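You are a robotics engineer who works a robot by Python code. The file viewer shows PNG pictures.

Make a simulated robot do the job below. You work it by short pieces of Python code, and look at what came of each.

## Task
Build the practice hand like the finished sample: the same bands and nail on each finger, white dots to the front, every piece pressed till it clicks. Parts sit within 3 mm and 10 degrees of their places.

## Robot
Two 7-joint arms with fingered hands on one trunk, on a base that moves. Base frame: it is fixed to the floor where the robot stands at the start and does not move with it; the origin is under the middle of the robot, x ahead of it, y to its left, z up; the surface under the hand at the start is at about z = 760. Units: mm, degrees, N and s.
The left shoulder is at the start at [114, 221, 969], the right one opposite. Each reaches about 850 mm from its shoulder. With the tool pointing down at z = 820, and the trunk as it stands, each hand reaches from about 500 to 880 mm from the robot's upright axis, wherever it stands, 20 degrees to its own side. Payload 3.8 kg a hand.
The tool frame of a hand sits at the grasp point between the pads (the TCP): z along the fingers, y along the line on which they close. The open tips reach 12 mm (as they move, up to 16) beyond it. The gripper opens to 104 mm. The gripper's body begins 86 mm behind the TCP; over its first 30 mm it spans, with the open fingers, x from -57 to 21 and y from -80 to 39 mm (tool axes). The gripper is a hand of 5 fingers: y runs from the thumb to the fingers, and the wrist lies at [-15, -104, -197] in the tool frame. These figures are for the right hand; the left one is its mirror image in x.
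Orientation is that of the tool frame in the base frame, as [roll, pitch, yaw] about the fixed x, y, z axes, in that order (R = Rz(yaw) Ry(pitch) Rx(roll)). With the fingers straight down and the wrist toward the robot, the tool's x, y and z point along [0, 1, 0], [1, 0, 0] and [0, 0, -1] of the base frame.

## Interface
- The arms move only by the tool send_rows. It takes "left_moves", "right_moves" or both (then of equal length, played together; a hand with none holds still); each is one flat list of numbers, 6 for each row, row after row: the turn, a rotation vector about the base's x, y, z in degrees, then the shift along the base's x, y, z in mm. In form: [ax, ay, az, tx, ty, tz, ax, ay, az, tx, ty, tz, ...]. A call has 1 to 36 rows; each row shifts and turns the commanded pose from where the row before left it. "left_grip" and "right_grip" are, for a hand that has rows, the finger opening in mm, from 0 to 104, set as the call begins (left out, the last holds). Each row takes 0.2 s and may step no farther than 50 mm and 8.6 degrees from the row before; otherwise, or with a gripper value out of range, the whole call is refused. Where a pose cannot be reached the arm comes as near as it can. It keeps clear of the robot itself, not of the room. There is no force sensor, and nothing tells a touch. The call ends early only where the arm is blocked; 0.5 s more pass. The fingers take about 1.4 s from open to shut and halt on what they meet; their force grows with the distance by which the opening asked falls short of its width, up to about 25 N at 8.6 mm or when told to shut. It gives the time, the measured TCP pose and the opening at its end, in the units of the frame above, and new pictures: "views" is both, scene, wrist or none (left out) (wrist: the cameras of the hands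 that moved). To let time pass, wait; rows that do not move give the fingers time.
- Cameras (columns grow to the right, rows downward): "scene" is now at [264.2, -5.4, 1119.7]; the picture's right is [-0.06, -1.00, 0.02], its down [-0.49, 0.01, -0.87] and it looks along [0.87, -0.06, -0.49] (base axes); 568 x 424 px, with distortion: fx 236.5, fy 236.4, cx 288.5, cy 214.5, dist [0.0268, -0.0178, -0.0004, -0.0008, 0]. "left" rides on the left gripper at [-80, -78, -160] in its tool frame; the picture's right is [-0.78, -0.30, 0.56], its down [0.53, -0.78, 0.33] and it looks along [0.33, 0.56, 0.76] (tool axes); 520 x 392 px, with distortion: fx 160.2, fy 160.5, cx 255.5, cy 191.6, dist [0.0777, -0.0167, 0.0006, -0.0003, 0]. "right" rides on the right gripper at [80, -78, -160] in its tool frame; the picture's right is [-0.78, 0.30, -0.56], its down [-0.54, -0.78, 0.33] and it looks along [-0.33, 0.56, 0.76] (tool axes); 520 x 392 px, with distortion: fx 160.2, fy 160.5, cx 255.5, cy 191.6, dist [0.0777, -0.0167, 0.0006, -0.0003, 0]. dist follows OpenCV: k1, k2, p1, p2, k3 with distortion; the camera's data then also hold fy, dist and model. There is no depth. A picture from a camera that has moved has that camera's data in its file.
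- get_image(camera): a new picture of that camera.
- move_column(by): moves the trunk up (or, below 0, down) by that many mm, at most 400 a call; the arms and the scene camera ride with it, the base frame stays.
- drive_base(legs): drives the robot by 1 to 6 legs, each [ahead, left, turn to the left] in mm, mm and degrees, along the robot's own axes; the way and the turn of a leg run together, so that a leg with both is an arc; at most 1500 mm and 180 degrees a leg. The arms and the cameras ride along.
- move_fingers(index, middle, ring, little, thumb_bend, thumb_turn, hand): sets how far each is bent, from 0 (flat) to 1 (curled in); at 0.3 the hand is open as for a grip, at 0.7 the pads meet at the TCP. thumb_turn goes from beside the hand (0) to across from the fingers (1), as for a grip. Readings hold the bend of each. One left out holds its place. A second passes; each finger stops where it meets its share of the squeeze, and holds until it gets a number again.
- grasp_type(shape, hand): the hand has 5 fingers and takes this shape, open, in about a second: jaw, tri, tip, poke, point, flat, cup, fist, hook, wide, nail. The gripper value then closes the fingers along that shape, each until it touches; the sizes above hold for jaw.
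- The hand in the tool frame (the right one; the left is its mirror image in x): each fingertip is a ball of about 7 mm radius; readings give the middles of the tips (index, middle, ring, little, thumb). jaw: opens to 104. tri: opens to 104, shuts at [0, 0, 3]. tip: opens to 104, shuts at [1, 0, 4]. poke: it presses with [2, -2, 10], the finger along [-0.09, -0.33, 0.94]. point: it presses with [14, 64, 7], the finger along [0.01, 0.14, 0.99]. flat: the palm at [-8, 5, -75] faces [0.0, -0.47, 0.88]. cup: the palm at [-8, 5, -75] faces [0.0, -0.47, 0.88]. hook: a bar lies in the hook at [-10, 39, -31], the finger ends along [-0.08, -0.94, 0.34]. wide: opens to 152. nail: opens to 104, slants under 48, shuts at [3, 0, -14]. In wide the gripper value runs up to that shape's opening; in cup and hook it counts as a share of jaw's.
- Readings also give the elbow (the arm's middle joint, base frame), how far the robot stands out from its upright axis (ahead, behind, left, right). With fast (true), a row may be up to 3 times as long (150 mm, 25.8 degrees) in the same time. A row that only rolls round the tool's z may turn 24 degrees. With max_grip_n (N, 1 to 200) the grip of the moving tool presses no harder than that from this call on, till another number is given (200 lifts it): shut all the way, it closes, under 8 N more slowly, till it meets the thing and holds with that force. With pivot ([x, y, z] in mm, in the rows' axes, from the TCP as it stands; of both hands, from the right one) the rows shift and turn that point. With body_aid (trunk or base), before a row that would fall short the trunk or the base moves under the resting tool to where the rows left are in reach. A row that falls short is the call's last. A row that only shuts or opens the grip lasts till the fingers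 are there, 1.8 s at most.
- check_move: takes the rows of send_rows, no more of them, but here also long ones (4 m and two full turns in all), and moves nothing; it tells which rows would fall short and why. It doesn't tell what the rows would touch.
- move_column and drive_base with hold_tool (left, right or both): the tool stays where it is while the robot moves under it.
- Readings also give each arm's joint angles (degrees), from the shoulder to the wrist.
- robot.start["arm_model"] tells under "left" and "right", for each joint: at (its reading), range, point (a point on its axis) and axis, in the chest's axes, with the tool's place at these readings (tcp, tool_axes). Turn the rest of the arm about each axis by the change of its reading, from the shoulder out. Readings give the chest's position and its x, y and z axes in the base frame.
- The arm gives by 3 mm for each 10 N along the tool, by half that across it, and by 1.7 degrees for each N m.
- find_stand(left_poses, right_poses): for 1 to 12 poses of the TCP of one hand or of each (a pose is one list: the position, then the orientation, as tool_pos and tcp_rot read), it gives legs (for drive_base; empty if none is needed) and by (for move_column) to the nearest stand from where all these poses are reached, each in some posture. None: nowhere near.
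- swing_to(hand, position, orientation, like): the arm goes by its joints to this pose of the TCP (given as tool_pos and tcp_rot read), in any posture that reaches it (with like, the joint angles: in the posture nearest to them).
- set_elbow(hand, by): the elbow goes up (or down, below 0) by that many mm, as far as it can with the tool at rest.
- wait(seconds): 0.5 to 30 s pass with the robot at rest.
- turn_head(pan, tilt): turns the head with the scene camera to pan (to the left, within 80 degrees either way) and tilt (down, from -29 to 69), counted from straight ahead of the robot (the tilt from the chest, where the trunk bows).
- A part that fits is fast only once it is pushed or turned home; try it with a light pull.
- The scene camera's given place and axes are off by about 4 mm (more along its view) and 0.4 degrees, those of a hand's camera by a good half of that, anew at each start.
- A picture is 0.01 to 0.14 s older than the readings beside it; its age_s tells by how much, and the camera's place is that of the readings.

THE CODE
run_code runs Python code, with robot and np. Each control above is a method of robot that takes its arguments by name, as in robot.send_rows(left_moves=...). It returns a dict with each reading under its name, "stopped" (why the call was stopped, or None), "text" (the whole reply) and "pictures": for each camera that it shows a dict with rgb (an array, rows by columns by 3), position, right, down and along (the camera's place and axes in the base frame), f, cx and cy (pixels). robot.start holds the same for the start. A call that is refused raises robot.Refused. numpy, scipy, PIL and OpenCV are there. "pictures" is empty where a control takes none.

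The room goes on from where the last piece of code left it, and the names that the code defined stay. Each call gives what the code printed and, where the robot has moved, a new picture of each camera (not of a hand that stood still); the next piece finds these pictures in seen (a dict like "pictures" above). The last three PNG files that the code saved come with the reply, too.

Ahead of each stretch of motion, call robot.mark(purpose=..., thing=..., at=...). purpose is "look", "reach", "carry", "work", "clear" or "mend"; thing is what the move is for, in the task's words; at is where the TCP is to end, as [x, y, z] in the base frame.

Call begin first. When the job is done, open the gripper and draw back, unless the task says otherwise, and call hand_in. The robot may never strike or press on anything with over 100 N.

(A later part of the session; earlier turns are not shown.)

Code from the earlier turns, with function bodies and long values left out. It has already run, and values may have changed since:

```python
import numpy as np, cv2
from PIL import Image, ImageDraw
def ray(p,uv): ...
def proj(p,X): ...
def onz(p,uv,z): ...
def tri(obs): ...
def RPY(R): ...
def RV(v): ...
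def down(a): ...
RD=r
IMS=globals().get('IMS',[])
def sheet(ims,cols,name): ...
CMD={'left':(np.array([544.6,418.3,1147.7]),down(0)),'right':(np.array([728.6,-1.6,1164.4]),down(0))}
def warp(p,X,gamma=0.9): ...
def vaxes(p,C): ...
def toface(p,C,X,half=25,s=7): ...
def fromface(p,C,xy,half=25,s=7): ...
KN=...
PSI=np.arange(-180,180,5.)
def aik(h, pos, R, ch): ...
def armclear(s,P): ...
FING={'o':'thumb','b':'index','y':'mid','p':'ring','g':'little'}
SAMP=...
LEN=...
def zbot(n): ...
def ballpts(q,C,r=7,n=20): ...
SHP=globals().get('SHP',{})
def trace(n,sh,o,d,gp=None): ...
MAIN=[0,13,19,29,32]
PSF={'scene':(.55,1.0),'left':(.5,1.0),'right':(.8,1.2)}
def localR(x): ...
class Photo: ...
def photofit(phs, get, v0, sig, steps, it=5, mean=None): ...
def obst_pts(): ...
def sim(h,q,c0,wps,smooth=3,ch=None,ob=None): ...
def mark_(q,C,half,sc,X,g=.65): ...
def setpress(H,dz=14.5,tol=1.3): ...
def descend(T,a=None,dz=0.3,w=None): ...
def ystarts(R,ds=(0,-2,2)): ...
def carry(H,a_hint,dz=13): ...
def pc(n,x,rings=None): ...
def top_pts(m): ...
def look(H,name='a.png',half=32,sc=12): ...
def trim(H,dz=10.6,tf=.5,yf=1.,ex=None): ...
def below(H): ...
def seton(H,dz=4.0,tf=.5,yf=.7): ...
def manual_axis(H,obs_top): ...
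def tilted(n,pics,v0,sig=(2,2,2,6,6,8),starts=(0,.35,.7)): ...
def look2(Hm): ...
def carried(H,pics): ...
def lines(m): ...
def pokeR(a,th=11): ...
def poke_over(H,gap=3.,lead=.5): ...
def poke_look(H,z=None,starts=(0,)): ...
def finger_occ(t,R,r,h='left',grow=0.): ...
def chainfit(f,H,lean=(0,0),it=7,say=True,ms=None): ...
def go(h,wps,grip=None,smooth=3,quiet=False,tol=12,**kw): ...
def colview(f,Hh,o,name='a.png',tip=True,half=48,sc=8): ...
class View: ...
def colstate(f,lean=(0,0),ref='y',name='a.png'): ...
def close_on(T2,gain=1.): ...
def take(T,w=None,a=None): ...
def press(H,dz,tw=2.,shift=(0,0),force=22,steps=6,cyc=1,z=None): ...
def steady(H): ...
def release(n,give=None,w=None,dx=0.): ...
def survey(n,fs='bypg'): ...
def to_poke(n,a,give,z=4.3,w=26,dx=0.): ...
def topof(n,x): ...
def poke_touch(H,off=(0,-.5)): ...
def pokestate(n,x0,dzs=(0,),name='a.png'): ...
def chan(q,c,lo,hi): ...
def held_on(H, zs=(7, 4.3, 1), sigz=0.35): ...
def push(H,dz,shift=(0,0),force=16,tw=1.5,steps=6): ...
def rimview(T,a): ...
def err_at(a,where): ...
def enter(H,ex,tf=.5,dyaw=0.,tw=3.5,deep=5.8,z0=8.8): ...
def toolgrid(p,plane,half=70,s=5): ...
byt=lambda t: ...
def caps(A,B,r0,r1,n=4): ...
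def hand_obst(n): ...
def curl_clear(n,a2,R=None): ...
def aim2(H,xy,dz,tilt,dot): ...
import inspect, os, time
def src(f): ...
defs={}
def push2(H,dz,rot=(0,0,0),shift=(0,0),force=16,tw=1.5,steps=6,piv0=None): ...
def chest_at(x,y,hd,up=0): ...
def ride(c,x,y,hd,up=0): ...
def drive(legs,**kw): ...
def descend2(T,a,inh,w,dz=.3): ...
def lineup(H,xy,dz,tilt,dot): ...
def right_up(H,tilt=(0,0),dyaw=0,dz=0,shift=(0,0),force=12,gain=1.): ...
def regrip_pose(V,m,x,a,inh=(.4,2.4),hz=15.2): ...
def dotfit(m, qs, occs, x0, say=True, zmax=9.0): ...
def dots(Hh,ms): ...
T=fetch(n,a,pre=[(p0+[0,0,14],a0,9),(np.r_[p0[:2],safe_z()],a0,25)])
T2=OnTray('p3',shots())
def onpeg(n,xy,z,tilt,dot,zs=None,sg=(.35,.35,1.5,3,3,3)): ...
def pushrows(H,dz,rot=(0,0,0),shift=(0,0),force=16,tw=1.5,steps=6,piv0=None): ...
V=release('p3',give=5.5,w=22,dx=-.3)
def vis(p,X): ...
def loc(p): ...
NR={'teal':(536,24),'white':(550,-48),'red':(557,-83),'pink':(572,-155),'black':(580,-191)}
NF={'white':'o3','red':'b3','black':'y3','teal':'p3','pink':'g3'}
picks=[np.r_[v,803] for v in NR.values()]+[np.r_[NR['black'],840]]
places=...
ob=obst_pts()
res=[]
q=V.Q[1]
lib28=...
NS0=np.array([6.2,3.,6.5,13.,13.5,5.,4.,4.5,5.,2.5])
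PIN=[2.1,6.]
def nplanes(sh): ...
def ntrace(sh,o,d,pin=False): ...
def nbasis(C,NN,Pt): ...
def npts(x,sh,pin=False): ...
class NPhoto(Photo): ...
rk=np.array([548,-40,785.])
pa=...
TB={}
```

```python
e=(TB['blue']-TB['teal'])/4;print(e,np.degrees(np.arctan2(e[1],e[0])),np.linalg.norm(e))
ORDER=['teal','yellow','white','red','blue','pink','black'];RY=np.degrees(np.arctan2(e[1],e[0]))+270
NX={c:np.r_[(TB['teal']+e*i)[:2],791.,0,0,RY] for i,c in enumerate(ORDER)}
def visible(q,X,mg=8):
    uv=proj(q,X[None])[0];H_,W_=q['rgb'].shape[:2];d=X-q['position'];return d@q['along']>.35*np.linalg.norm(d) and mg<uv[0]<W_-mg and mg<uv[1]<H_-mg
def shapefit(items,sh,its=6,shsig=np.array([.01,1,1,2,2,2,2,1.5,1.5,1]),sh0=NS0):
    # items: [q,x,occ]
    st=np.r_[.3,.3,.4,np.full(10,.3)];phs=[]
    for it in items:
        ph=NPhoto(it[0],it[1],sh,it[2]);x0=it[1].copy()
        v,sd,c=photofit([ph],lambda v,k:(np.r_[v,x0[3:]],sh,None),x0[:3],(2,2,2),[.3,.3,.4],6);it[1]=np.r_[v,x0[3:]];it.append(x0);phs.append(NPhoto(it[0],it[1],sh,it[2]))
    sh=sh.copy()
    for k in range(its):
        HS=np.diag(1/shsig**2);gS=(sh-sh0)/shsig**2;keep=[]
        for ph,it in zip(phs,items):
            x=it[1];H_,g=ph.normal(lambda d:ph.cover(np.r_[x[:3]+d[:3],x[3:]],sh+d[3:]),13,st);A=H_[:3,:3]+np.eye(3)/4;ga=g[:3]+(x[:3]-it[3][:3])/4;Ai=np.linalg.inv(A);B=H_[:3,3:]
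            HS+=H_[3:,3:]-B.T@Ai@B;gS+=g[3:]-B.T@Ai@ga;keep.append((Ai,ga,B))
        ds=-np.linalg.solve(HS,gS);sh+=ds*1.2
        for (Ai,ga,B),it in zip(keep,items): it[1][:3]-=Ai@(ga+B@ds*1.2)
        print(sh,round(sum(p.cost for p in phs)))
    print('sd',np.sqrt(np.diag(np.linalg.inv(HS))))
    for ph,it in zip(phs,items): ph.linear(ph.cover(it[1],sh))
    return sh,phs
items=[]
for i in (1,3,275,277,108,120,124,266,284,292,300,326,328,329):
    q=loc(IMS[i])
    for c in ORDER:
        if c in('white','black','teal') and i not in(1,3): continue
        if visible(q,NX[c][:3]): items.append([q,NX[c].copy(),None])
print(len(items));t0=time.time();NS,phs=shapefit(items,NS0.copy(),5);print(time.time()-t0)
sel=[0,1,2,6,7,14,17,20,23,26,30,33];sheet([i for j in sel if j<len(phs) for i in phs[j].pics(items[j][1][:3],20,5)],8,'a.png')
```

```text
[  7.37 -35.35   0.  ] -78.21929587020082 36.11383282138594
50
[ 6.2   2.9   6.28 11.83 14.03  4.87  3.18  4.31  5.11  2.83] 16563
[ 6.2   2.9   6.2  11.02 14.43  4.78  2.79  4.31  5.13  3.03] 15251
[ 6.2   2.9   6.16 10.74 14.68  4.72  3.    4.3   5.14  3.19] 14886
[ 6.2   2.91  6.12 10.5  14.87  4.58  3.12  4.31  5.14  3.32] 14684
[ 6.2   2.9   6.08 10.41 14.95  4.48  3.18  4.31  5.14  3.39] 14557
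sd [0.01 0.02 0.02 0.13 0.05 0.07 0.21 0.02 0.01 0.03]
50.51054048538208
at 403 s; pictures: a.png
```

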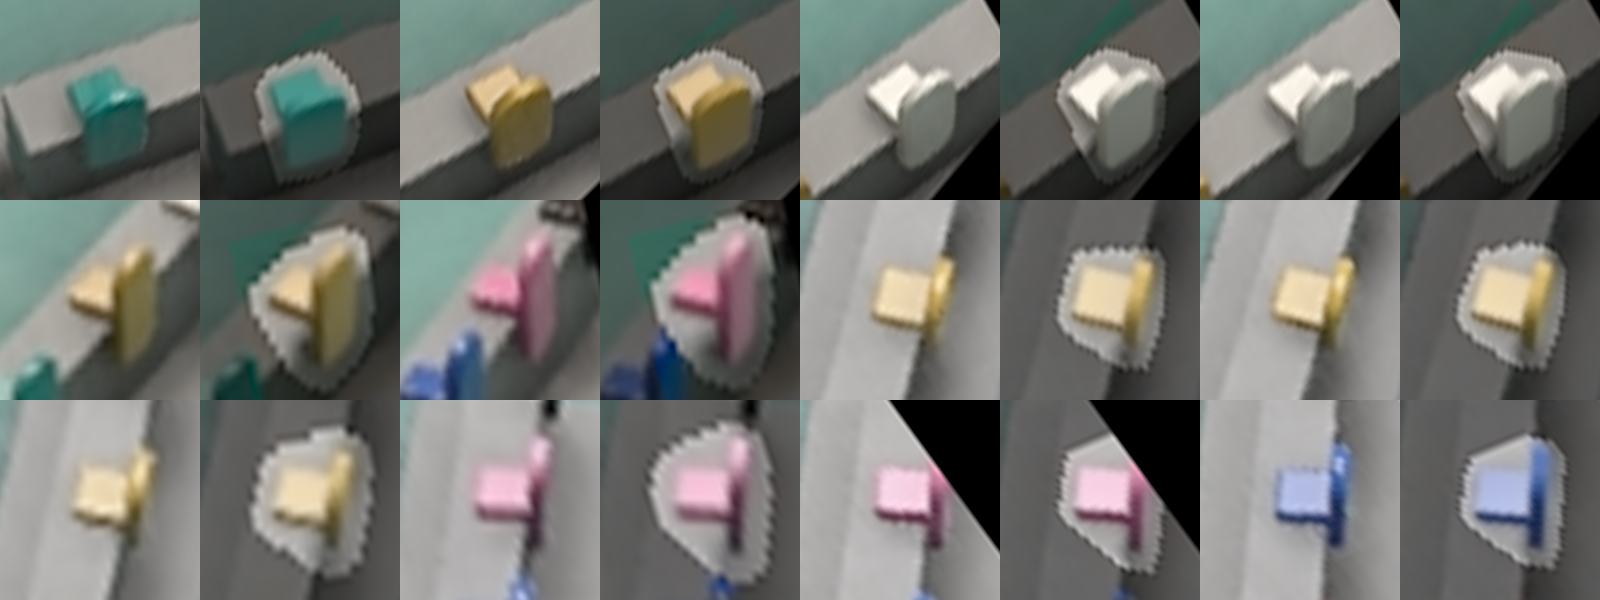

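```python
sm=np.array([778,0,1005.])
obs={'b3':((205,535),(1000-780,552)),'y3':((349,437),(1135-780,445)),'p3':((490,476),(1265-780,460)),'g3':((621,594),(1382-780,548))}
SX={}
for m,v in obs.items():
    X,r_=tri([(loc(IMS[i]),fromface(loc(IMS[i]),sm,xy,65,6)) for i,xy in zip((1,292),v)]);print(m,X,r_,zbot(m));SX[m]=X
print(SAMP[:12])
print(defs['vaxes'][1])
```

```text
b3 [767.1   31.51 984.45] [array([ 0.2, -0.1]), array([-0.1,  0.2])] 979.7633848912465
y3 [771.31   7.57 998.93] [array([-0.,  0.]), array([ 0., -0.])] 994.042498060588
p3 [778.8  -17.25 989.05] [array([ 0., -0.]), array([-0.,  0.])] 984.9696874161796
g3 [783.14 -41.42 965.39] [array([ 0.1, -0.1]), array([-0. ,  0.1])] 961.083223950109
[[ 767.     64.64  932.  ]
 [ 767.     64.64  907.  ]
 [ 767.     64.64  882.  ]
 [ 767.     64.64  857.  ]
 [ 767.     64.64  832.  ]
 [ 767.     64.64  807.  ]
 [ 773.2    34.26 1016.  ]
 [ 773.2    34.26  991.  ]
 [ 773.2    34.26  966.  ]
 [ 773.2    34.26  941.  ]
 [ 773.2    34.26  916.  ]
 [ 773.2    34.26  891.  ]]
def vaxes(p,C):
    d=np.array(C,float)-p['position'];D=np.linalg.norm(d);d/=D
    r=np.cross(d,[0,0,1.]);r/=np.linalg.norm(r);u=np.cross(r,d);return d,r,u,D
at 403 s; pictures: none, as the robot has not moved
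```

```python
def bandphoto(q,m,x0,oc=None,zmax=9.):
    ph=Photo(q,m,x0,SHP[m],oc);u0,v0,u1,v1=ph.box;U,V_=np.meshgrid(np.arange(u0,u1),np.arange(v0,v1))
    C,NN,Pt,_=trace(m,SHP[m],(q['position']-x0[:3])@localR(x0),ray(q,np.c_[U.ravel(),V_.ravel()])@localR(x0))
    band=((C==1)|(C==7)).reshape(ph.h,ph.w).astype(np.uint8);keep=(cv2.dilate(band,np.ones((5,5),np.uint8)).ravel()>0)&~((C>=0)&(C!=7)&(Pt[:,2]>zmax+1))
    sel=keep[ph.m];ph.m=ph.m&keep;ph.G=ph.G[sel];ph.y=ph.img[ph.m];ph.wt=np.ones(ph.m.sum());return ph
views=[1,3,4,275,277,292,300,284,128,280,328,329,261]
items=[];meta=[]
sh=NS.copy();sh[3]=12.;sh[9]=2.5;sh[4]=14.2
for m in SX:
    for i in views:
        q=loc(IMS[i]);xb=np.r_[SX[m][:2],zbot(m),0,0,192.];xn=xb+[0,0,LEN[m],0,0,0]
        if not(visible(q,xn[:3]+[0,0,14],4) and visible(q,xb[:3],8)): continue
        if q['cam']=='left' and m=='y3' and i in(292,300,284): pass
        ph=bandphoto(q,m,xb);v,sd,c=photofit([ph],lambda v,k:(np.r_[v[:3],0,0,v[3]],SHP[m],None),np.r_[xb[:3],192],(2,2,2,5),[.3,.3,.4,3],8)
        items.append([q,np.r_[v[:3]+[0,0,LEN[m]],0,0,192.],None]);meta.append((m,i,v,c/ph.m.sum()))
keep=[j for j,mm in enumerate(meta) if mm[3]<1.2];items=[items[j] for j in keep];meta=[meta[j] for j in keep];print(len(items))
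NS2,phs=shapefit(items,sh,5,shsig=np.array([.01,.05,1,2,2,2,2,.05,.05,.01]),sh0=sh)
for m in SX:
    A=[];b=[]
    for it,mm in zip(items,meta):
        if mm[0]!=m: continue
        d,r,u,D=vaxes(it[0],it[1][:3]);df=it[1][:3]-mm[2][:3]-[0,0,LEN[m]];Rl=localR(it[1]);A+=[r@Rl,u@Rl];b+=[r@df,u@df]
    s_=np.linalg.lstsq(np.array(A),np.array(b),rcond=None)[0];print(m,len(b)//2,'nail origin in tip frame',s_,'res',np.std(np.array(A)@s_-b),'dots',np.round([mm[2][3] for mm in meta if mm[0]==m]))
sel=range(0,len(phs),3);sheet([i for j in sel for i in phs[j].pics(items[j][1][:3],20,5)],8,'a.png')
```

```text
35
[ 6.2   2.92  6.01 11.53 14.24  4.59  3.49  4.31  5.16  2.5 ] 9480
[ 6.2   2.92  6.   11.25 14.28  4.62  3.81  4.32  5.16  2.5 ] 9228
[ 6.2   2.9   5.99 11.09 14.31  4.66  4.08  4.33  5.16  2.5 ] 9002
[ 6.2   2.91  5.99 11.15 14.28  4.66  4.52  4.32  5.16  2.5 ] 8878
[ 6.2   2.9   5.99 11.11 14.28  4.72  4.65  4.33  5.16  2.5 ] 8774
sd [0.01 0.04 0.02 0.08 0.05 0.08 0.16 0.05 0.04 0.01]
b3 12 nail origin in tip frame [-7.65  3.7  -0.72] res 2.115240525529581 dots [193. 192. 188. 190. 196. 194. 199. 194. 194. 192. 191. 192.]
y3 8 nail origin in tip frame [-5.16  2.72 -1.56] res 0.802348030515667 dots [192. 191. 192. 195. 192. 193. 193. 191.]
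p3 7 nail origin in tip frame [ 0.05  0.03 -0.22] res 0.2825001345149451 dots [192. 191. 194. 191. 193. 195. 193.]
g3 8 nail origin in tip frame [-1.14  1.    0.15] res 0.7228957521123646 dots [192. 190. 193. 194. 194. 194. 192. 193.]
at 403 s; pictures: a.png
```

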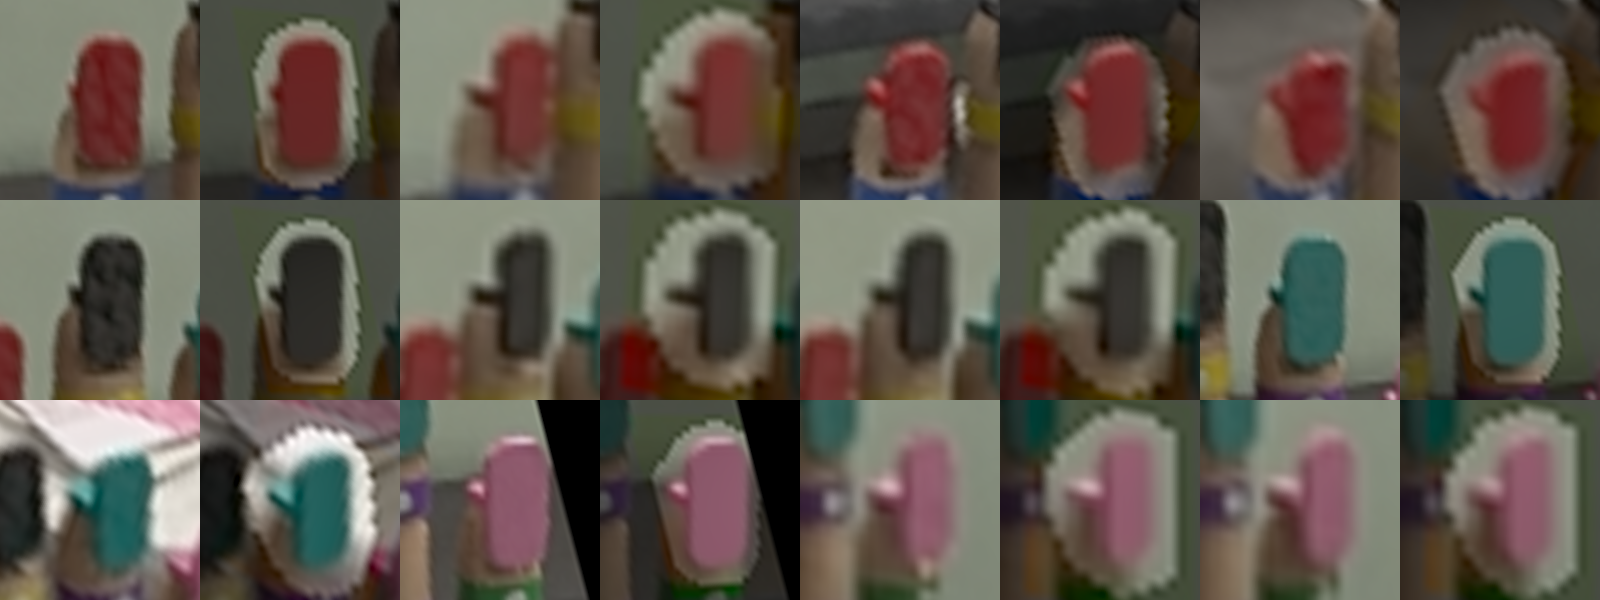

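```python
NS=NS2.copy();NS[3]=11.2;NS[6]=4.6
off=SX['p3'][:2]-np.array(KN['ring'][:2]);NOFF={}
for m in ['o3','b3','y3','p3','g3']:
    A=[];b=[];P=[]
    for i in views:
        q=loc(IMS[i]);xb=np.r_[np.array(KN[FING[m[0]]][:2])+off,zbot(m),0,0,192.];xn=xb+[0,0,LEN[m],0,0,0]
        if not(visible(q,xn[:3]+[0,0,14],4) and visible(q,xb[:3],8)): continue
        v=np.r_[xb[:3],192]
        for rep in range(2):
            ph=bandphoto(q,m,np.r_[v[:3],0,0,192]);v,sd,c=photofit([ph],lambda v,k:(np.r_[v[:3],0,0,v[3]],SHP[m],None),v,(2,2,2,5),[.3,.3,.4,3],8)
        x0=np.r_[v[:3]+[0,0,LEN[m]],0,0,192.];pn_=NPhoto(q,x0,NS);w,sd,c2=photofit([pn_],lambda v,k:(np.r_[v,x0[3:]],NS,None),x0[:3],(2,2,2),[.3,.3,.4],8)
        if c/ph.m.sum()>1.1 or c2/pn_.m.sum()>1.3: continue
        d,r,u,D=vaxes(q,w);df=w-x0[:3];Rl=localR(x0);A+=[r@Rl,u@Rl];b+=[r@df,u@df];P.append(v[:3]-xb[:3])
    A=np.array(A);b=np.array(b);wt=np.ones(len(b))
    for rep in range(6): s_=np.linalg.solve(A.T@(wt[:,None]*A)+.02*np.eye(3),A.T@(wt*b));wt=1/(1+((A@s_-b)/.3)**2)
    NOFF[m]=s_;print(m,len(b)//2,'nail origin in tip frame',s_,'res',np.median(abs(A@s_-b)),'band',np.median(P,0))
```

```text
o3 2 nail origin in tip frame [ 0.14  0.22 -0.17] res 0.07713472705549215 band [ 1.84 -0.31  1.92]
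b3 12 nail origin in tip frame [-0.15  0.36 -0.66] res 0.10283850072172096 band [ 1.75 -0.17  2.3 ]
y3 9 nail origin in tip frame [-1.66  0.81 -1.34] res 0.29700276810271053 band [0.15 0.41 2.64]
p3 6 nail origin in tip frame [ 0.17  0.03 -0.29] res 0.12070867717044376 band [0.84 0.7  2.25]
g3 7 nail origin in tip frame [ 0.53 -0.03  0.31] res 0.1183660198667301 band [1.05 1.3  2.38]
at 403 s; pictures: none, as the robot has not moved
```

```python
def toolview(q,t,R,xp,c=(0,0),half=30,s=12,g=.7,pts=None):
    gg=(np.arange(2*half*s)+.5)/s-half;X=t+(np.array([xp,c[0],c[1]])+gg[None,:,None]*[0,1,0]+gg[:,None,None]*[0,0,1])@R.T;im=warp(q,X,g);d=ImageDraw.Draw(im)
    for v in range(-60,61,5):
        x=(v-c[0]+half)*s;y=(v-c[1]+half)*s;d.line((x,0,x,8),fill=(255,0,0));d.text((x-6,10),str(v),fill=(255,0,0));d.line((0,y,8,y),fill=(255,0,0));d.text((10,y-6),str(v),fill=(255,0,0))
    for P in (pts if pts is not None else []):
        x=(P[1]-c[0]+half)*s;y=(P[2]-c[1]+half)*s;d.ellipse((x-7*s,y-7*s,x+7*s,y+7*s),outline=(255,255,0))
    return im
tp=np.array(V.pics[0]['read']['left_fingertips']);print(tp)
Ct=V.t+V.R@np.array([0,0,3.])
def tool_marks(q,t,R,C,half,sc,rd):
    T_=np.array(rd['left_fingertips']);im=mark_(q,C,half,sc,np.vstack([ballpts(q,t+R@x) for x in T_[[0,1,4]]]));d=ImageDraw.Draw(im)
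    for j in (0,4):
        for z in (8,12,16):
            for (x,y) in toface(q,C,t+np.array([[T_[j,0]+dx,T_[j,1],z] for dx in np.linspace(-4,4,5)])@R.T,half,sc): d.ellipse((x-1,y-1,x+1,y+1),fill={8:(0,255,0),12:(255,255,0),16:(0,255,255)}[z])
    return im
sheet([tool_marks(q,V.t,V.R,Ct,32,12,V.pics[0]['read']) for q in V.Q],2,'a.png')
Ct=T2.t+T2.R@np.array([0,0,3.]);sheet([tool_marks(q,T.t,T.R,T.t,36,10,IMS[T.Q[0]['id']]['read']) for q in T.Q],2,'b.png')
```

```text
[[ -9.1  17.6   4.1]
 [  9.2  17.6   3.7]
 [ 24.5  -6.3 -55. ]
 [ 37.6  -7.2 -62. ]
 [  1.3 -18.6   2.7]]
at 403 s; pictures: a.png, b.png
```

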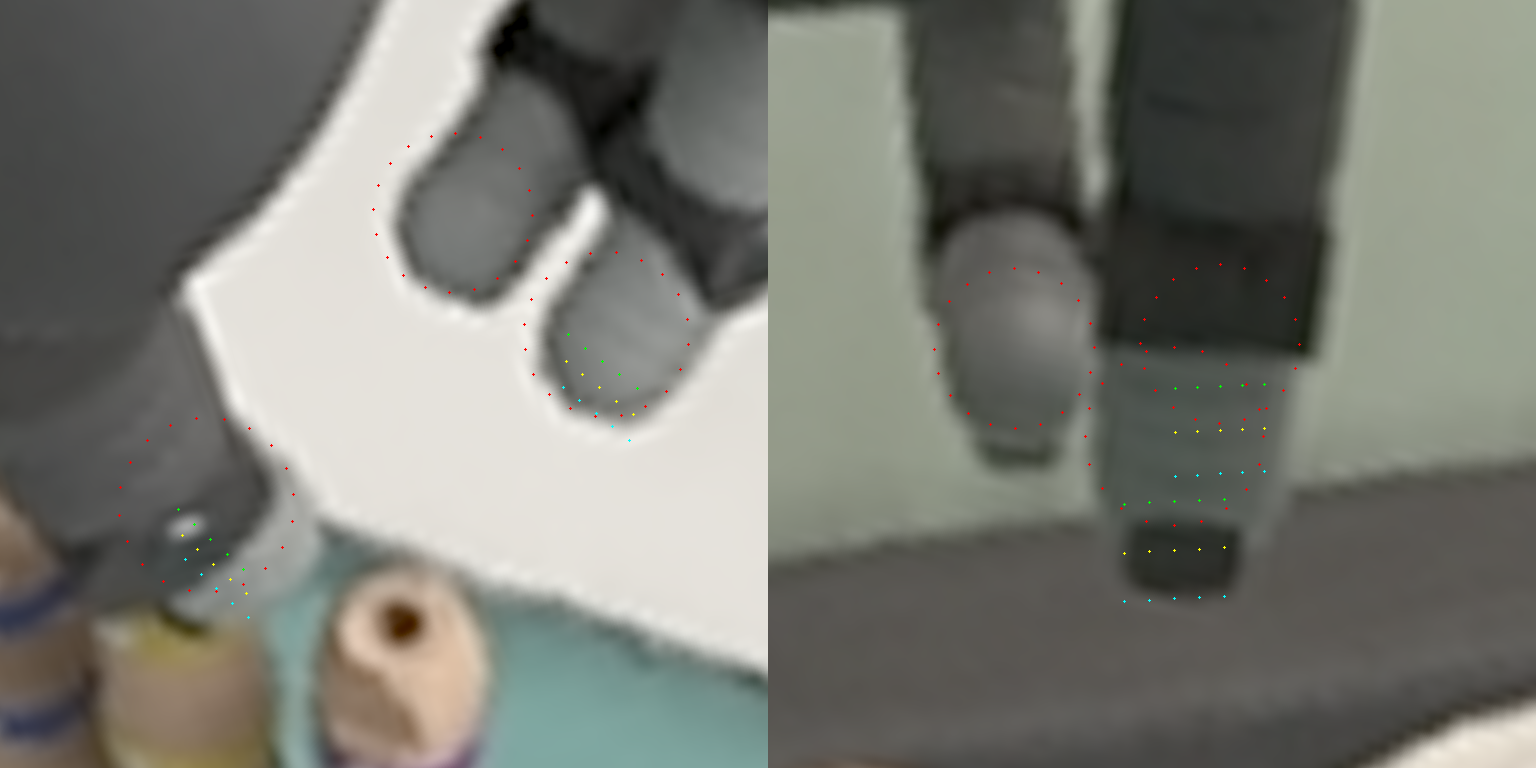

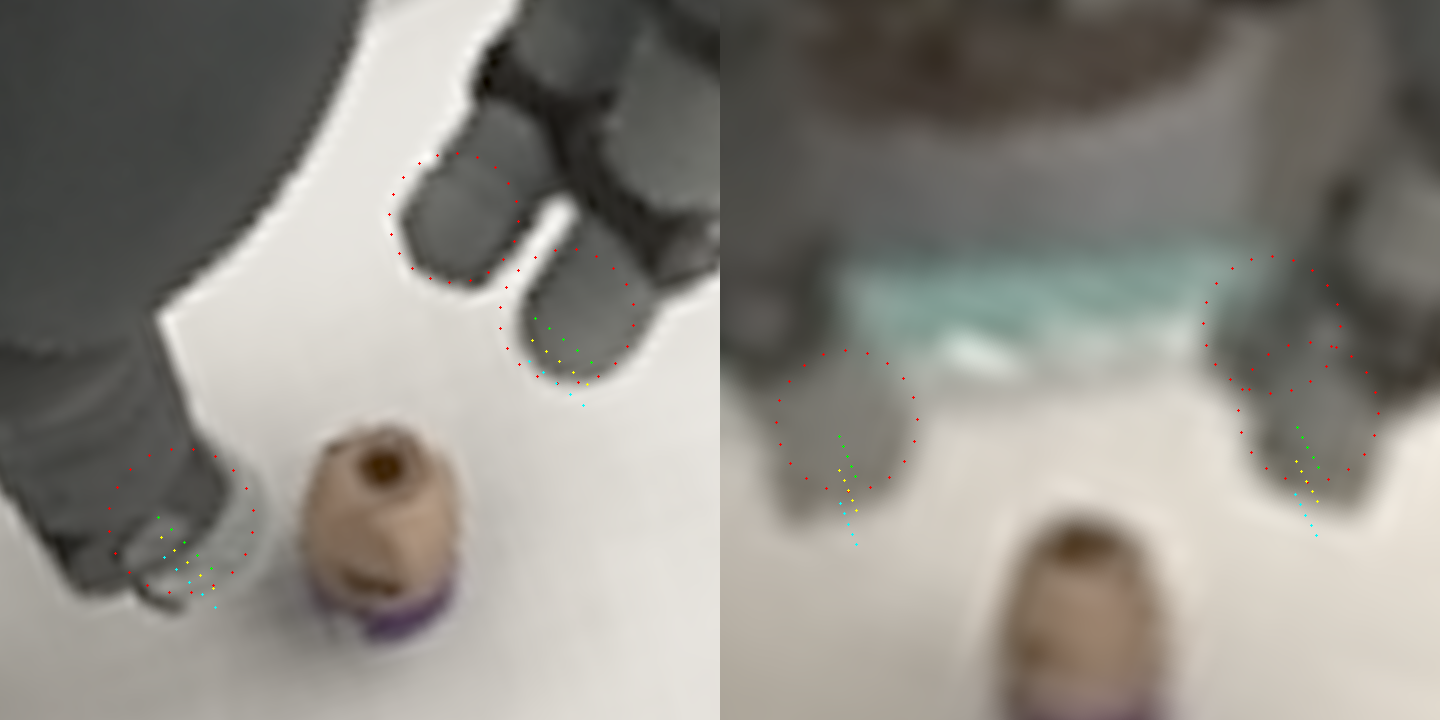

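```python
NF={'pink':'g3','teal':'p3','white':'o3','red':'b3','black':'y3'}
def npick(c): return np.r_[NX[c][:2]+6.2*np.array([np.cos(np.radians(192)),np.sin(np.radians(192))]),791+15.5]
def nplace(c):
    m=NF[c];return np.r_[np.array(KN[FING[m[0]]][:2])+7.6*np.array([np.cos(np.radians(192)),np.sin(np.radians(192))]),zbot(m)+LEN[m]+15]
def simstand(S,say=True):
    ch=chest_at(*S);c=ride(CMD['left'],*S);q=RD['left_joint angles'];out=[]
    for col in NF:
        g=npick(col);p=nplace(col);up=np.r_[p[:2],1068];mid=np.array([560,95,1062 if col!='pink' or 1 else 1040])
        w=[(mid,down(12)),(np.r_[g[:2]*.8+mid[:2]*.2,900],down(12)),(g+[0,0,30],down(12)),(g,down(12)),(g+[0,0,40],down(12)),(np.r_[g[:2]*.8+mid[:2]*.2,900],down(12)),(mid,down(12)),(up,down(12)),(p,down(12)),(up,down(12))]
        s=sim('left',q,c,w,1,ch);q=s['q'];c=s['c'];out.append(s)
    pa=np.array(S[:2])+RV([0,0,S[2]])[:2,:2]@np.array([155,0]);d=np.array([562,205])-pa
    print(S,'cam %.0f hd %.0f'%(np.linalg.norm(d)-110,np.degrees(np.arctan2(d[1],d[0]))),'err',[round(s['err'],1) for s in out],'mg',[round(s['mg']) for s in out],'elbow',[round(s['ez']) for s in out],'cl',[round(s['cl']) for s in out],'dq',[round(s['dq']) for s in out],np.round(q))
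for S in [(28,50,-10),(50,50,-10),(50,30,-5),(70,20,-3),(90,0,0),(30,100,-18),(50,100,-18),(20,150,-25),(40,150,-25),(0,200,-32),(60,70,-10),(80,40,-4),(0,100,-15)]: simstand(S)
```

```text
(28, 50, -10) cam 313 hd 26 err [np.float64(214.6), np.float64(2.0), np.float64(81.7), np.float64(134.8), np.float64(225.0)] mg [2, 2, 2, 2, 2] elbow [1051, 1016, 1004, 1053, 1051] cl [52, 81, 65, 69, 48] dq [26, 11, 11, 16, 11] [ -25.  121.   93.  110.   89. -108.   68.]
(50, 50, -10) cam 293 hd 27 err [np.float64(202.4), np.float64(3.8), np.float64(88.6), np.float64(125.1), np.float64(217.0)] mg [2, 2, 2, 2, 2] elbow [1054, 1019, 1017, 998, 1056] cl [39, 66, 63, 42, 37] dq [27, 15, 24, 14, 7] [ -23.  119.   93.  114.   92. -110.   70.]
(50, 30, -5) cam 294 hd 28 err [np.float64(179.5), np.float64(21.4), np.float64(104.7), np.float64(145.4), np.float64(273.6)] mg [2, 2, 2, 2, 2] elbow [999, 1059, 1029, 1059, 1053] cl [53, 94, 77, 68, 49] dq [22, 21, 25, 22, 15] [ -34.  123.  104.  111.   88. -111.   67.]
(70, 20, -3) cam 279 hd 30 err [np.float64(236.8), np.float64(23.0), np.float64(105.2), np.float64(136.8), np.float64(276.2)] mg [2, 2, 2, 2, 2] elbow [1000, 1072, 1028, 998, 999] cl [40, 95, 72, 54, 32] dq [22, 22, 21, 16, 16] [ -14.  122.   82.  113.   97. -101.   67.]
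(90, 0, 0) cam 268 hd 33 err [np.float64(221.8), np.float64(24.7), np.float64(98.0), np.float64(143.1), np.float64(257.1)] mg [2, 2, 2, 2, 2] elbow [1056, 1058, 999, 999, 1012] cl [48, 88, 61, 53, 36] dq [29, 19, 17, 10, 12] [ -12.  121.   82.  115.   99. -100.   65.]
(30, 100, -18) cam 304 hd 22 err [np.float64(177.9), np.float64(0.2), np.float64(81.1), np.float64(123.3), np.float64(242.8)] mg [2, 2, 2, 2, 2] elbow [998, 1050, 998, 1052, 1047] cl [20, 63, 37, 44, 23] dq [18, 7, 19, 14, 16] [ -20.  118.   90.  114.   91. -113.   75.]
(50, 100, -18) cam 285 hd 23 err [np.float64(184.0), np.float64(1.7), np.float64(74.1), np.float64(125.7), np.float64(231.0)] mg [2, 2, 2, 2, 2] elbow [998, 1018, 1007, 1054, 1048] cl [4, 38, 23, 31, 7] dq [19, 19, 9, 19, 16] [ -15.  117.   87.  117.   94. -113.   77.]
(20, 150, -25) cam 309 hd 17 err [np.float64(190.8), np.float64(0.2), np.float64(70.4), np.float64(114.3), np.float64(234.1)] mg [2, 2, 2, 2, 2] elbow [1009, 1064, 998, 1049, 1044] cl [25, 59, 25, 32, 12] dq [22, 9, 23, 24, 22] [ -11.  118.   79.  114.   93. -113.   79.]
(40, 150, -25) cam 290 hd 18 err [np.float64(189.7), np.float64(0.2), np.float64(80.3), np.float64(111.2), np.float64(234.5)] mg [2, 2, 2, 2, 2] elbow [1047, 1031, 1000, 1002, 1045] cl [3, 29, 9, 19, -2] dq [26, 18, 14, 24, 21] [  -6.  118.   76.  117.   96. -113.   82.]
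(0, 200, -32) cam 329 hd 11 err [np.float64(176.5), np.float64(0.1), np.float64(62.6), np.float64(101.3), np.float64(196.6)] mg [2, 2, 2, 2, 2] elbow [1041, 1087, 998, 1044, 1039] cl [18, 73, 28, 33, 13] dq [18, 6, 20, 20, 23] [  -5.  119.   70.  112.   92. -113.   82.]
(60, 70, -10) cam 275 hd 25 err [np.float64(225.2), np.float64(31.7), np.float64(103.8), np.float64(141.5), np.float64(274.1)] mg [2, 2, 2, 2, 2] elbow [998, 999, 1031, 1004, 1052] cl [17, 56, 53, 36, 27] dq [16, 11, 30, 16, 16] [ -29.  122.  100.  115.   91. -113.   74.]
(80, 40, -4) cam 262 hd 28 err [np.float64(251.1), np.float64(39.5), np.float64(119.2), np.float64(161.6), np.float64(284.6)] mg [2, 2, 2, 2, 2] elbow [1056, 1011, 1027, 999, 1056] cl [33, 66, 58, 39, 25] dq [25, 12, 31, 17, 8] [ -20.  123.   91.  115.   96. -106.   71.]
(0, 100, -15) cam 327 hd 19 err [np.float64(223.3), np.float64(20.0), np.float64(97.7), np.float64(151.9), np.float64(270.2)] mg [2, 2, 2, 2, 2] elbow [1046, 998, 1001, 1000, 1046] cl [46, 80, 67, 57, 43] dq [26, 16, 13, 11, 15] [ -33.  124.  100.  107.   84. -113.   71.]
at 403 s; pictures: none, as the robot has not moved
```

```python
print(PSI[[0,-1]],len(PSI))
def branches(h,S,poses,yaw=12,R=None):
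    ch=chest_at(*S);M=[]
    for P in poses:
        s=aik(h,P,down(yaw) if R is None else R,ch)
        if s is None: M.append(np.full((2,2),-99.));continue
        ok=(s['E'][:,2]>890)&(armclear(s,ob)>25)&(PSI>-20)&(PSI<130);M.append(np.where(ok[None,None],s['mg'],-99).max(-1))
    return np.array(M)
ob=obst_pts();cols=list(NF);poses=[npick(c) for c in cols]+[nplace(c) for c in cols]+[np.r_[nplace('white')[:2],1068],np.r_[nplace('pink')[:2],1068]]
res=[]
for h in('left','right'):
 for hd in range(-60,41,10):
  for by in range(-250,451,50):
    for dist in (270,310,360,410):
        bx=450-by*np.tan(np.radians(13.5))-dist/.972;M=branches(h,(bx,by,hd),poses)
        pa=np.array([bx,by])+RV([0,0,hd])[:2,:2]@np.array([155,0]);d=np.array([562,205])-pa
        for i in(0,1):
            for j in(0,1):
                m=M[:,i,j];mm=m.min() if h=='left' else np.delete(m,[2,7,10]).min()
                if mm>5: res.append((h,i,j,round(mm),hd,round(bx),by,'cam',round(np.linalg.norm(d)-110),round(np.degrees(np.arctan2(d[1],d[0]))),np.round(m).astype(int).tolist()))
for h in('left','right'):
  for i in(0,1):
    for j in(0,1):
        l=sorted([r for r in res if r[:3]==(h,i,j)],key=lambda r:r[8]);print(h,i,j,len(l))
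        for r_ in l[:9]: print('   ',r_[3:])
```

```text
[-180.  175.] 72
left 0 0 0
left 0 1 0
left 1 0 24
    (6, 30, 167, -150, 'cam', 271, 47, [13, 6, 15, 20, 6, 29, 25, 24, 27, 27, 25, 24])
    (8, 0, 80, 0, 'cam', 276, 32, [18, 12, 26, 29, 11, 18, 14, 10, 14, 12, 8, 13])
    (8, 10, 92, -50, 'cam', 281, 36, [15, 13, 25, 27, 8, 21, 20, 16, 21, 17, 16, 16])
    (6, 20, 104, -100, 'cam', 292, 39, [13, 14, 24, 26, 6, 25, 25, 24, 26, 23, 21, 20])
    (6, 40, 179, -200, 'cam', 294, 49, [14, 10, 16, 20, 6, 32, 31, 36, 32, 31, 29, 26])
    (5, 10, 104, -100, 'cam', 303, 42, [24, 5, 16, 22, 18, 20, 20, 17, 18, 18, 13, 15])
    (8, 20, 116, -150, 'cam', 316, 45, [23, 8, 16, 22, 16, 25, 26, 26, 26, 23, 21, 21])
    (10, 0, 28, 0, 'cam', 321, 28, [18, 21, 31, 30, 10, 20, 18, 19, 18, 15, 14, 15])
    (6, -10, 16, 50, 'cam', 323, 25, [22, 21, 30, 31, 15, 15, 14, 14, 11, 11, 6, 10])
left 1 1 23
    (6, 30, 167, -150, 'cam', 271, 47, [13, 6, 15, 20, 6, 29, 25, 24, 27, 27, 25, 24])
    (8, 0, 80, 0, 'cam', 276, 32, [18, 12, 26, 29, 11, 18, 14, 10, 14, 12, 8, 13])
    (8, 10, 92, -50, 'cam', 281, 36, [15, 13, 25, 27, 8, 21, 20, 16, 21, 17, 16, 16])
    (6, 20, 104, -100, 'cam', 292, 39, [13, 14, 24, 26, 6, 25, 25, 24, 26, 23, 21, 20])
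    (6, 40, 179, -200, 'cam', 294, 49, [14, 10, 16, 20, 6, 32, 31, 23, 24, 27, 17, 26])
    (5, 10, 104, -100, 'cam', 303, 42, [24, 5, 16, 22, 18, 20, 20, 17, 18, 18, 13, 15])
    (8, 20, 116, -150, 'cam', 316, 45, [23, 8, 16, 22, 16, 25, 26, 26, 26, 23, 21, 21])
    (10, 0, 28, 0, 'cam', 321, 28, [18, 21, 31, 30, 10, 20, 18, 19, 18, 15, 14, 15])
    (6, -10, 16, 50, 'cam', 323, 25, [22, 21, 30, 31, 15, 15, 14, 14, 11, 11, 6, 10])
right 0 0 48
    (9, -10, 88, 350, 'cam', 232, -20, [41, 10, 21, 27, 49, 20, 15, 7, 9, 11, 1, 15])
    (5, 0, 59, 300, 'cam', 251, -15, [33, 5, 14, 20, 40, 24, 18, 9, 11, 14, 3, 19])
    (16, -10, 76, 400, 'cam', 263, -27, [50, 18, 30, 37, 46, 26, 21, 15, 16, 18, 8, 20])
    (12, 0, 76, 400, 'cam', 274, -31, [43, 12, 25, 33, 47, 24, 26, 12, 23, 27, 21, 31])
    (12, 0, 47, 350, 'cam', 278, -22, [44, 12, 23, 29, 49, 28, 25, 18, 19, 21, 11, 24])
    (10, 10, 76, 400, 'cam', 290, -34, [28, 10, 20, 22, 32, 19, 21, 5, 17, 21, 25, 30])
    (7, -20, 64, 450, 'cam', 291, -29, [26, 33, 34, 31, 21, 14, 11, 7, 7, 8, 1, 9])
    (8, 10, 47, 350, 'cam', 291, -25, [31, 8, 20, 27, 34, 22, 25, 12, 23, 26, 23, 31])
    (22, -10, 64, 450, 'cam', 298, -32, [44, 26, 40, 48, 35, 30, 26, 21, 22, 23, 14, 24])
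right 0 1 40
    (9, -10, 88, 350, 'cam', 232, -20, [22, 10, 7, 12, 28, 20, 15, 7, 9, 11, 1, 15])
    (5, 0, 59, 300, 'cam', 251, -15, [17, 5, 12, 8, 22, 24, 18, 9, 11, 14, 3, 19])
    (8, -10, 76, 400, 'cam', 263, -27, [28, 8, 16, 20, 32, 26, 21, 15, 16, 18, 8, 20])
    (6, 0, 76, 400, 'cam', 274, -31, [30, 6, 16, 22, 35, 24, 26, 12, 23, 27, 21, 25])
    (12, 0, 47, 350, 'cam', 278, -22, [24, 12, 10, 15, 29, 28, 25, 18, 19, 21, 11, 24])
    (7, -20, 64, 450, 'cam', 291, -29, [26, 7, 17, 21, 21, 14, 11, 7, 7, 8, 1, 9])
    (8, 10, 47, 350, 'cam', 291, -25, [23, 8, 10, 15, 27, 22, 25, 12, 23, 26, 23, 28])
    (11, -10, 64, 450, 'cam', 298, -32, [33, 11, 22, 27, 37, 19, 22, 21, 22, 23, 14, 17])
    (9, -10, 35, 400, 'cam', 300, -24, [27, 9, 14, 18, 31, 20, 16, 11, 11, 13, 4, 15])
right 1 0 138
    (6, -20, 124, 200, 'cam', 188, 11, [20, 6, 9, 12, 25, 29, 28, 23, 26, 26, 20, 24])
    (5, -20, 136, 150, 'cam', 190, 21, [14, 5, 6, 8, 18, 29, 25, 14, 19, 22, 13, 24])
    (8, -20, 112, 250, 'cam', 194, 2, [28, 8, 14, 18, 34, 32, 28, 31, 28, 27, 24, 27])
    (5, -20, 148, 100, 'cam', 201, 31, [9, 7, 5, 5, 12, 23, 18, 5, 11, 15, 5, 21])
    (15, -30, 124, 200, 'cam', 205, 15, [29, 15, 18, 21, 34, 28, 24, 13, 17, 20, 11, 25])
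    (17, -30, 112, 250, 'cam', 207, 6, [37, 17, 23, 27, 43, 34, 30, 21, 24, 27, 18, 28])
    (12, -20, 100, 300, 'cam', 209, -8, [37, 12, 20, 25, 44, 32, 29, 31, 29, 29, 24, 27])
    (10, -30, 136, 150, 'cam', 210, 24, [23, 14, 15, 17, 27, 22, 17, 5, 10, 13, 4, 19])
    (21, -30, 100, 300, 'cam', 218, -3, [46, 21, 29, 34, 53, 35, 31, 29, 30, 31, 24, 29])
right 1 1 47
    (6, -20, 124, 200, 'cam', 188, 11, [16, 6, 9, 12, 8, 29, 28, 23, 26, 26, 20, 24])
    (5, -20, 136, 150, 'cam', 190, 21, [14, 5, 6, 8, 18, 29, 25, 14, 19, 22, 13, 24])
    (5, -20, 148, 100, 'cam', 201, 31, [9, 7, 5, 5, 12, 23, 18, 5, 11, 15, 5, 21])
    (7, -30, 124, 200, 'cam', 205, 15, [15, 15, 18, 21, 7, 28, 24, 13, 17, 20, 11, 25])
    (10, -30, 136, 150, 'cam', 210, 24, [23, 14, 15, 17, 19, 22, 17, 5, 10, 13, 4, 19])
    (5, -10, 83, 200, 'cam', 218, 6, [13, 5, 9, 12, 6, 29, 26, 30, 26, 26, 21, 24])
    (5, -40, 112, 250, 'cam', 226, 9, [5, 27, 25, 16, 8, 24, 20, 11, 15, 17, 10, 21])
    (7, -20, 83, 200, 'cam', 228, 10, [15, 14, 18, 21, 7, 31, 28, 21, 25, 27, 18, 26])
    (13, -20, 95, 150, 'cam', 229, 19, [22, 13, 14, 16, 19, 29, 24, 12, 17, 20, 11, 25])
at 403 s; pictures: none, as the robot has not moved
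```

```python
res=[]
for hd in (-60,-55,-50.8,-45,-40,-35,-30,-25):
  for by in (390,350,300,275,250,225,200,150):
    for dist in (260,290,320,360):
        bx=450-by*np.tan(np.radians(13.5))-dist/.972;S=(bx,by,hd);M=np.delete(branches('right',S,poses),[2,7,10],0);L_=branches('left',S,[poses[2],poses[7],poses[10]])
        pa=np.array([bx,by])+RV([0,0,hd])[:2,:2]@np.array([155,0]);d=np.array([562,205])-pa
        res.append((round(min(M[:,1,0].min(),L_[:,0,0].min())),hd,round(bx),by,'cam',round(np.linalg.norm(d)-110),round(np.degrees(np.arctan2(d[1],d[0]))),'R10',round(M[:,1,0].min()),'R11',round(M[:,1,1].min()),'L00',np.round(L_[:,0,0]).tolist(),'L10',np.round(L_[:,1,0]).tolist()))
for r_ in sorted(res,key=lambda r:-r[0])[:14]: print(r_)
print()
for r_ in sorted(res,key=lambda r:-min(r[8],min(r[14])))[:8]: print(r_)
S=(89.2,390.1,-50.8);print(np.round(branches('right',S,poses)).reshape(12,4).T);print(np.round(branches('left',S,poses)).reshape(12,4).T)
```

```text
(-7, -45, 14, 275, 'cam', 331, 5, 'R10', -5, 'R11', -5, 'L00', [-7.0, 4.0, 13.0], 'L10', [24.0, -7.0, -19.0])
(-7, -45, 20, 250, 'cam', 328, 8, 'R10', -7, 'R11', -7, 'L00', [-3.0, 1.0, 14.0], 'L10', [24.0, -4.0, -21.0])
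(-7, -40, 26, 225, 'cam', 315, 11, 'R10', -3, 'R11', -3, 'L00', [-7.0, 1.0, 16.0], 'L10', [24.0, -4.0, -16.0])
(-9, -45, 8, 300, 'cam', 335, 2, 'R10', -4, 'R11', -4, 'L00', [-9.0, 7.0, 15.0], 'L10', [24.0, -4.0, -12.0])
(-10, -40, 20, 250, 'cam', 317, 7, 'R10', 0, 'R11', 0, 'L00', [-10.0, 3.0, 14.0], 'L10', [25.0, -6.0, -14.0])
(-10, -35, 32, 200, 'cam', 304, 13, 'R10', 1, 'R11', 1, 'L00', [-10.0, 1.0, 17.0], 'L10', [25.0, -2.0, -15.0])
(-12, -35, 26, 225, 'cam', 305, 10, 'R10', 4, 'R11', 4, 'L00', [-12.0, 3.0, 16.0], 'L10', [27.0, -0.0, -9.0])
(-13, -40, 14, 275, 'cam', 321, 4, 'R10', 3, 'R11', 3, 'L00', [-13.0, 6.0, 16.0], 'L10', [26.0, -3.0, -10.0])
(-14, -25, 44, 150, 'cam', 287, 18, 'R10', 6, 'R11', 6, 'L00', [-14.0, 2.0, 20.0], 'L10', [26.0, 1.0, -7.0])
(-15, -45, 49, 300, 'cam', 294, 2, 'R10', 7, 'R11', 7, 'L00', [-15.0, 1.0, 13.0], 'L10', [25.0, -10.0, -18.0])
(-15, -30, 32, 200, 'cam', 295, 12, 'R10', 8, 'R11', 3, 'L00', [-15.0, 4.0, 17.0], 'L10', [27.0, 1.0, -7.0])
(-16, -50.8, 68, 350, 'cam', 287, -4, 'R10', 9, 'R11', 6, 'L00', [-16.0, 1.0, 11.0], 'L10', [23.0, -11.0, -21.0])
(-16, -40, 8, 300, 'cam', 326, 1, 'R10', 5, 'R11', 5, 'L00', [-16.0, 10.0, 15.0], 'L10', [27.0, -0.0, -8.0])
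(-16, -35, 20, 250, 'cam', 308, 6, 'R10', 7, 'R11', 7, 'L00', [-16.0, 6.0, 17.0], 'L10', [28.0, 2.0, -7.0])

(-99, -30, -4, 350, 'cam', 327, -9, 'R10', 25, 'R11', 7, 'L00', [-99.0, 15.0, 8.0], 'L10', [11.0, 14.0, 5.0])
(-99, -25, 8, 300, 'cam', 305, -4, 'R10', 27, 'R11', 4, 'L00', [-99.0, 17.0, 10.0], 'L10', [15.0, 13.0, 4.0])
(-99, -25, 14, 275, 'cam', 298, -1, 'R10', 24, 'R11', 4, 'L00', [-99.0, 17.0, 12.0], 'L10', [20.0, 14.0, 4.0])
(-99, -25, 49, 300, 'cam', 264, -5, 'R10', 28, 'R11', 4, 'L00', [-99.0, 15.0, 10.0], 'L10', [15.0, 13.0, 3.0])
(-99, -35, -4, 350, 'cam', 333, -7, 'R10', 18, 'R11', 7, 'L00', [-99.0, 19.0, 11.0], 'L10', [21.0, 11.0, 2.0])
(-31, -30, 8, 300, 'cam', 311, -2, 'R10', 20, 'R11', 2, 'L00', [-31.0, 17.0, 13.0], 'L10', [22.0, 10.0, 2.0])
(-99, -25, 68, 350, 'cam', 253, -13, 'R10', 26, 'R11', -3, 'L00', [-99.0, 8.0, 2.0], 'L10', [2.0, 13.0, 2.0])
(-99, -35, 27, 390, 'cam', 309, -13, 'R10', 28, 'R11', 6, 'L00', [-99.0, 14.0, 6.0], 'L10', [10.0, 10.0, 1.0])
[[-23. -12. -13. -15. -99. -99. -99. -99. -99. -99. -99. -99.]
 [-23. -12. -13. -15. -99. -99. -99. -99. -99. -99. -99. -99.]
 [ 33.  44.  43.  41. -99.  22.  20.  16.  17.  18.  13.  18.]
 [ 31.   9.  16.  20. -99.  11.  13.  16.  17.  16.  13.   6.]]
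[[-99. -12. -25. -31. -99.   8.   8.   4.  11.   9.   9.   3.]
 [-99. -12. -25. -31. -99.   8.   8.   4.  11.   9.   9.   3.]
 [  5.  22.  23.  23. -99.   2.  -3.  -3.  -6.  -6. -14.  -4.]
 [  5.  22.  23.  23. -99.   2.  -3.  -3.  -6.  -6. -14.  -4.]]
at 403 s; pictures: none, as the robot has not moved
```

```python
def P6(p,R): return [round(float(v),1) for v in np.r_[p,RPY(R)]]
lp=[P6(p,down(12)) for p in poses]
r=robot.find_stand(left_poses=lp);print(r['text'][-700:]);print({k:v for k,v in r.items() if k in('legs','by')})
rp=[lp[i] for i in(0,1,3,4,5,6,8,9,11)]
r=robot.find_stand(left_poses=[lp[2],lp[7]],right_poses=rp);print(r['text'][-700:])
r=robot.find_stand(right_poses=rp);print(r['text'][-700:])
```

```text
legs: [[75.0, -225.0, 0.0]]
by: 0.0
{'legs': [[75.0, -225.0, 0.0]], 'by': 0.0}
legs: [[150.0, -75.0, 0.0], [0.0, 0.0, 30.0]]
by: 0.0
legs: [[150.0, 0.0, 0.0]]
by: 0.0
at 403 s; pictures: scene
```

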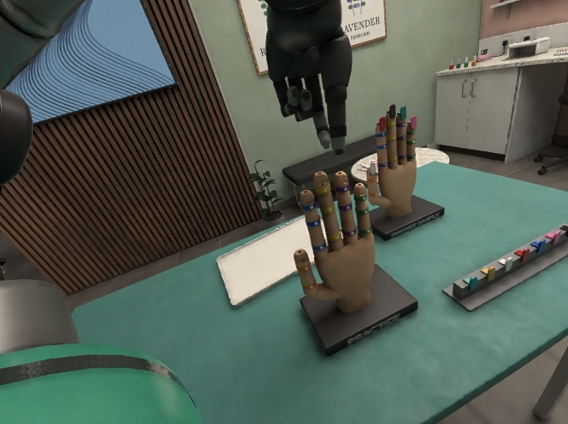

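```python
def lean(th,yaw=12): return RV(-th*np.array([np.cos(np.radians(yaw)),np.sin(np.radians(yaw)),0]))@down(yaw)   # th>0: the wrist leans to +y
print(-lean(30)[:,2])
for th in (0,15,30,40):
  res=[]
  for hd in (-50,-45,-40,-35,-30,-25,-20):
    for by in (300,275,250,225,200,175,150):
      for dist in (260,290,320):
        bx=450-by*np.tan(np.radians(13.5))-dist/.972;S=(bx,by,hd);M=np.delete(branches('right',S,poses),[2,7,10],0);L_=branches('left',S,[poses[2],poses[7],poses[7]+[0,0,45]],R=lean(th))
        pa=np.array([bx,by])+RV([0,0,hd])[:2,:2]@np.array([155,0]);d=np.array([562,205])-pa
        res.append((round(min(M[:,1,0].min(),L_[:,0,0].min())),hd,round(bx),by,'cam',round(np.linalg.norm(d)-110),round(np.degrees(np.arctan2(d[1],d[0]))),'R10',round(M[:,1,0].min()),'R11',round(M[:,1,1].min()),'L00',np.round(L_[:,0,0]).tolist(),'L10',np.round(L_[:,1,0]).tolist()))
  print(th)
  for r_ in sorted(res,key=lambda r:-r[0])[:4]: print('  ',r_)
  for r_ in sorted(res,key=lambda r:-min(r[8],min(r[14])))[:4]: print('      ',r_)
```

```text
[-0.1   0.49  0.87]
0
   (-15, -45, 49, 300, 'cam', 294, 2, 'R10', 7, 'R11', 7, 'L00', [-15.0, 1.0, 7.0], 'L10', [25.0, -10.0, -9.0])
   (-18, -40, 55, 275, 'cam', 280, 4, 'R10', 11, 'R11', 5, 'L00', [-18.0, 1.0, 7.0], 'L10', [25.0, -5.0, -8.0])
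   (-20, -40, 49, 300, 'cam', 285, 1, 'R10', 13, 'R11', 6, 'L00', [-20.0, 4.0, 10.0], 'L10', [25.0, -1.0, -5.0])
   (-20, -35, 61, 250, 'cam', 267, 7, 'R10', 14, 'R11', 4, 'L00', [-20.0, 1.0, 7.0], 'L10', [25.0, -3.0, -4.0])
       (-99, -20, 55, 275, 'cam', 252, -3, 'R10', 21, 'R11', -3, 'L00', [-99.0, 15.0, 14.0], 'L10', [12.0, 14.0, 11.0])
       (-99, -25, 49, 300, 'cam', 264, -5, 'R10', 28, 'R11', 4, 'L00', [-99.0, 15.0, 14.0], 'L10', [15.0, 13.0, 9.0])
       (-99, -20, 67, 225, 'cam', 241, 5, 'R10', 17, 'R11', 1, 'L00', [-99.0, 8.0, 13.0], 'L10', [20.0, 8.0, 8.0])
       (-99, -20, 49, 300, 'cam', 260, -7, 'R10', 23, 'R11', 0, 'L00', [-99.0, 12.0, 10.0], 'L10', [7.0, 13.0, 10.0])
15
   (-24, -30, 49, 300, 'cam', 269, -3, 'R10', 25, 'R11', 5, 'L00', [-24.0, 3.0, 9.0], 'L10', [29.0, 3.0, 9.0])
   (-26, -20, 67, 225, 'cam', 241, 5, 'R10', 17, 'R11', 1, 'L00', [-26.0, 0.0, 6.0], 'L10', [29.0, 0.0, 6.0])
   (-27, -25, 55, 275, 'cam', 257, -1, 'R10', 25, 'R11', 1, 'L00', [-27.0, 3.0, 9.0], 'L10', [27.0, 3.0, 9.0])
   (-29, -20, 61, 250, 'cam', 246, 1, 'R10', 19, 'R11', -3, 'L00', [-29.0, 3.0, 9.0], 'L10', [25.0, 3.0, 9.0])
       (-99, -20, 49, 300, 'cam', 260, -7, 'R10', 23, 'R11', 0, 'L00', [-99.0, 10.0, 15.0], 'L10', [18.0, 10.0, 15.0])
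       (-99, -20, 55, 275, 'cam', 252, -3, 'R10', 21, 'R11', -3, 'L00', [-99.0, 7.0, 12.0], 'L10', [22.0, 7.0, 12.0])
       (-31, -25, 49, 300, 'cam', 264, -5, 'R10', 28, 'R11', 4, 'L00', [-31.0, 6.0, 12.0], 'L10', [24.0, 6.0, 12.0])
       (-99, -20, 80, 300, 'cam', 229, -7, 'R10', 16, 'R11', -4, 'L00', [-99.0, 6.0, 12.0], 'L10', [16.0, 6.0, 12.0])
30
   (-30, -20, 49, 300, 'cam', 260, -7, 'R10', 23, 'R11', 0, 'L00', [-30.0, 2.0, 7.0], 'L10', [26.0, 2.0, 7.0])
   (-99, -50, 110, 300, 'cam', 243, 4, 'R10', 11, 'R11', 10, 'L00', [-6.0, -99.0, -99.0], 'L10', [1.0, -99.0, -99.0])
   (-99, -50, 80, 300, 'cam', 273, 4, 'R10', 6, 'R11', 6, 'L00', [0.0, -99.0, -99.0], 'L10', [7.0, -99.0, -99.0])
   (-99, -50, 49, 300, 'cam', 304, 3, 'R10', 0, 'R11', 0, 'L00', [6.0, -99.0, -99.0], 'L10', [13.0, -99.0, -99.0])
       (-30, -20, 49, 300, 'cam', 260, -7, 'R10', 23, 'R11', 0, 'L00', [-30.0, 2.0, 7.0], 'L10', [26.0, 2.0, 7.0])
       (-99, -50, 110, 300, 'cam', 243, 4, 'R10', 11, 'R11', 10, 'L00', [-6.0, -99.0, -99.0], 'L10', [1.0, -99.0, -99.0])
       (-99, -50, 80, 300, 'cam', 273, 4, 'R10', 6, 'R11', 6, 'L00', [0.0, -99.0, -99.0], 'L10', [7.0, -99.0, -99.0])
       (-99, -50, 49, 300, 'cam', 304, 3, 'R10', 0, 'R11', 0, 'L00', [6.0, -99.0, -99.0], 'L10', [13.0, -99.0, -99.0])
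40
   (-99, -50, 110, 300, 'cam', 243, 4, 'R10', 11, 'R11', 10, 'L00', [-8.0, -99.0, -99.0], 'L10', [3.0, -99.0, -99.0])
   (-99, -50, 80, 300, 'cam', 273, 4, 'R10', 6, 'R11', 6, 'L00', [-6.0, -99.0, -99.0], 'L10', [-1.0, -99.0, -99.0])
   (-99, -50, 49, 300, 'cam', 304, 3, 'R10', 0, 'R11', 0, 'L00', [1.0, -99.0, -99.0], 'L10', [1.0, -99.0, -99.0])
   (-99, -50, 116, 275, 'cam', 239, 8, 'R10', 9, 'R11', 9, 'L00', [-3.0, -99.0, -99.0], 'L10', [4.0, -99.0, -99.0])
       (-99, -50, 110, 300, 'cam', 243, 4, 'R10', 11, 'R11', 10, 'L00', [-8.0, -99.0, -99.0], 'L10', [3.0, -99.0, -99.0])
       (-99, -50, 80, 300, 'cam', 273, 4, 'R10', 6, 'R11', 6, 'L00', [-6.0, -99.0, -99.0], 'L10', [-1.0, -99.0, -99.0])
       (-99, -50, 49, 300, 'cam', 304, 3, 'R10', 0, 'R11', 0, 'L00', [1.0, -99.0, -99.0], 'L10', [1.0, -99.0, -99.0])
       (-99, -50, 116, 275, 'cam', 239, 8, 'R10', 9, 'R11', 9, 'L00', [-3.0, -99.0, -99.0], 'L10', [4.0, -99.0, -99.0])
at 403 s; pictures: none, as the robot has not moved
```

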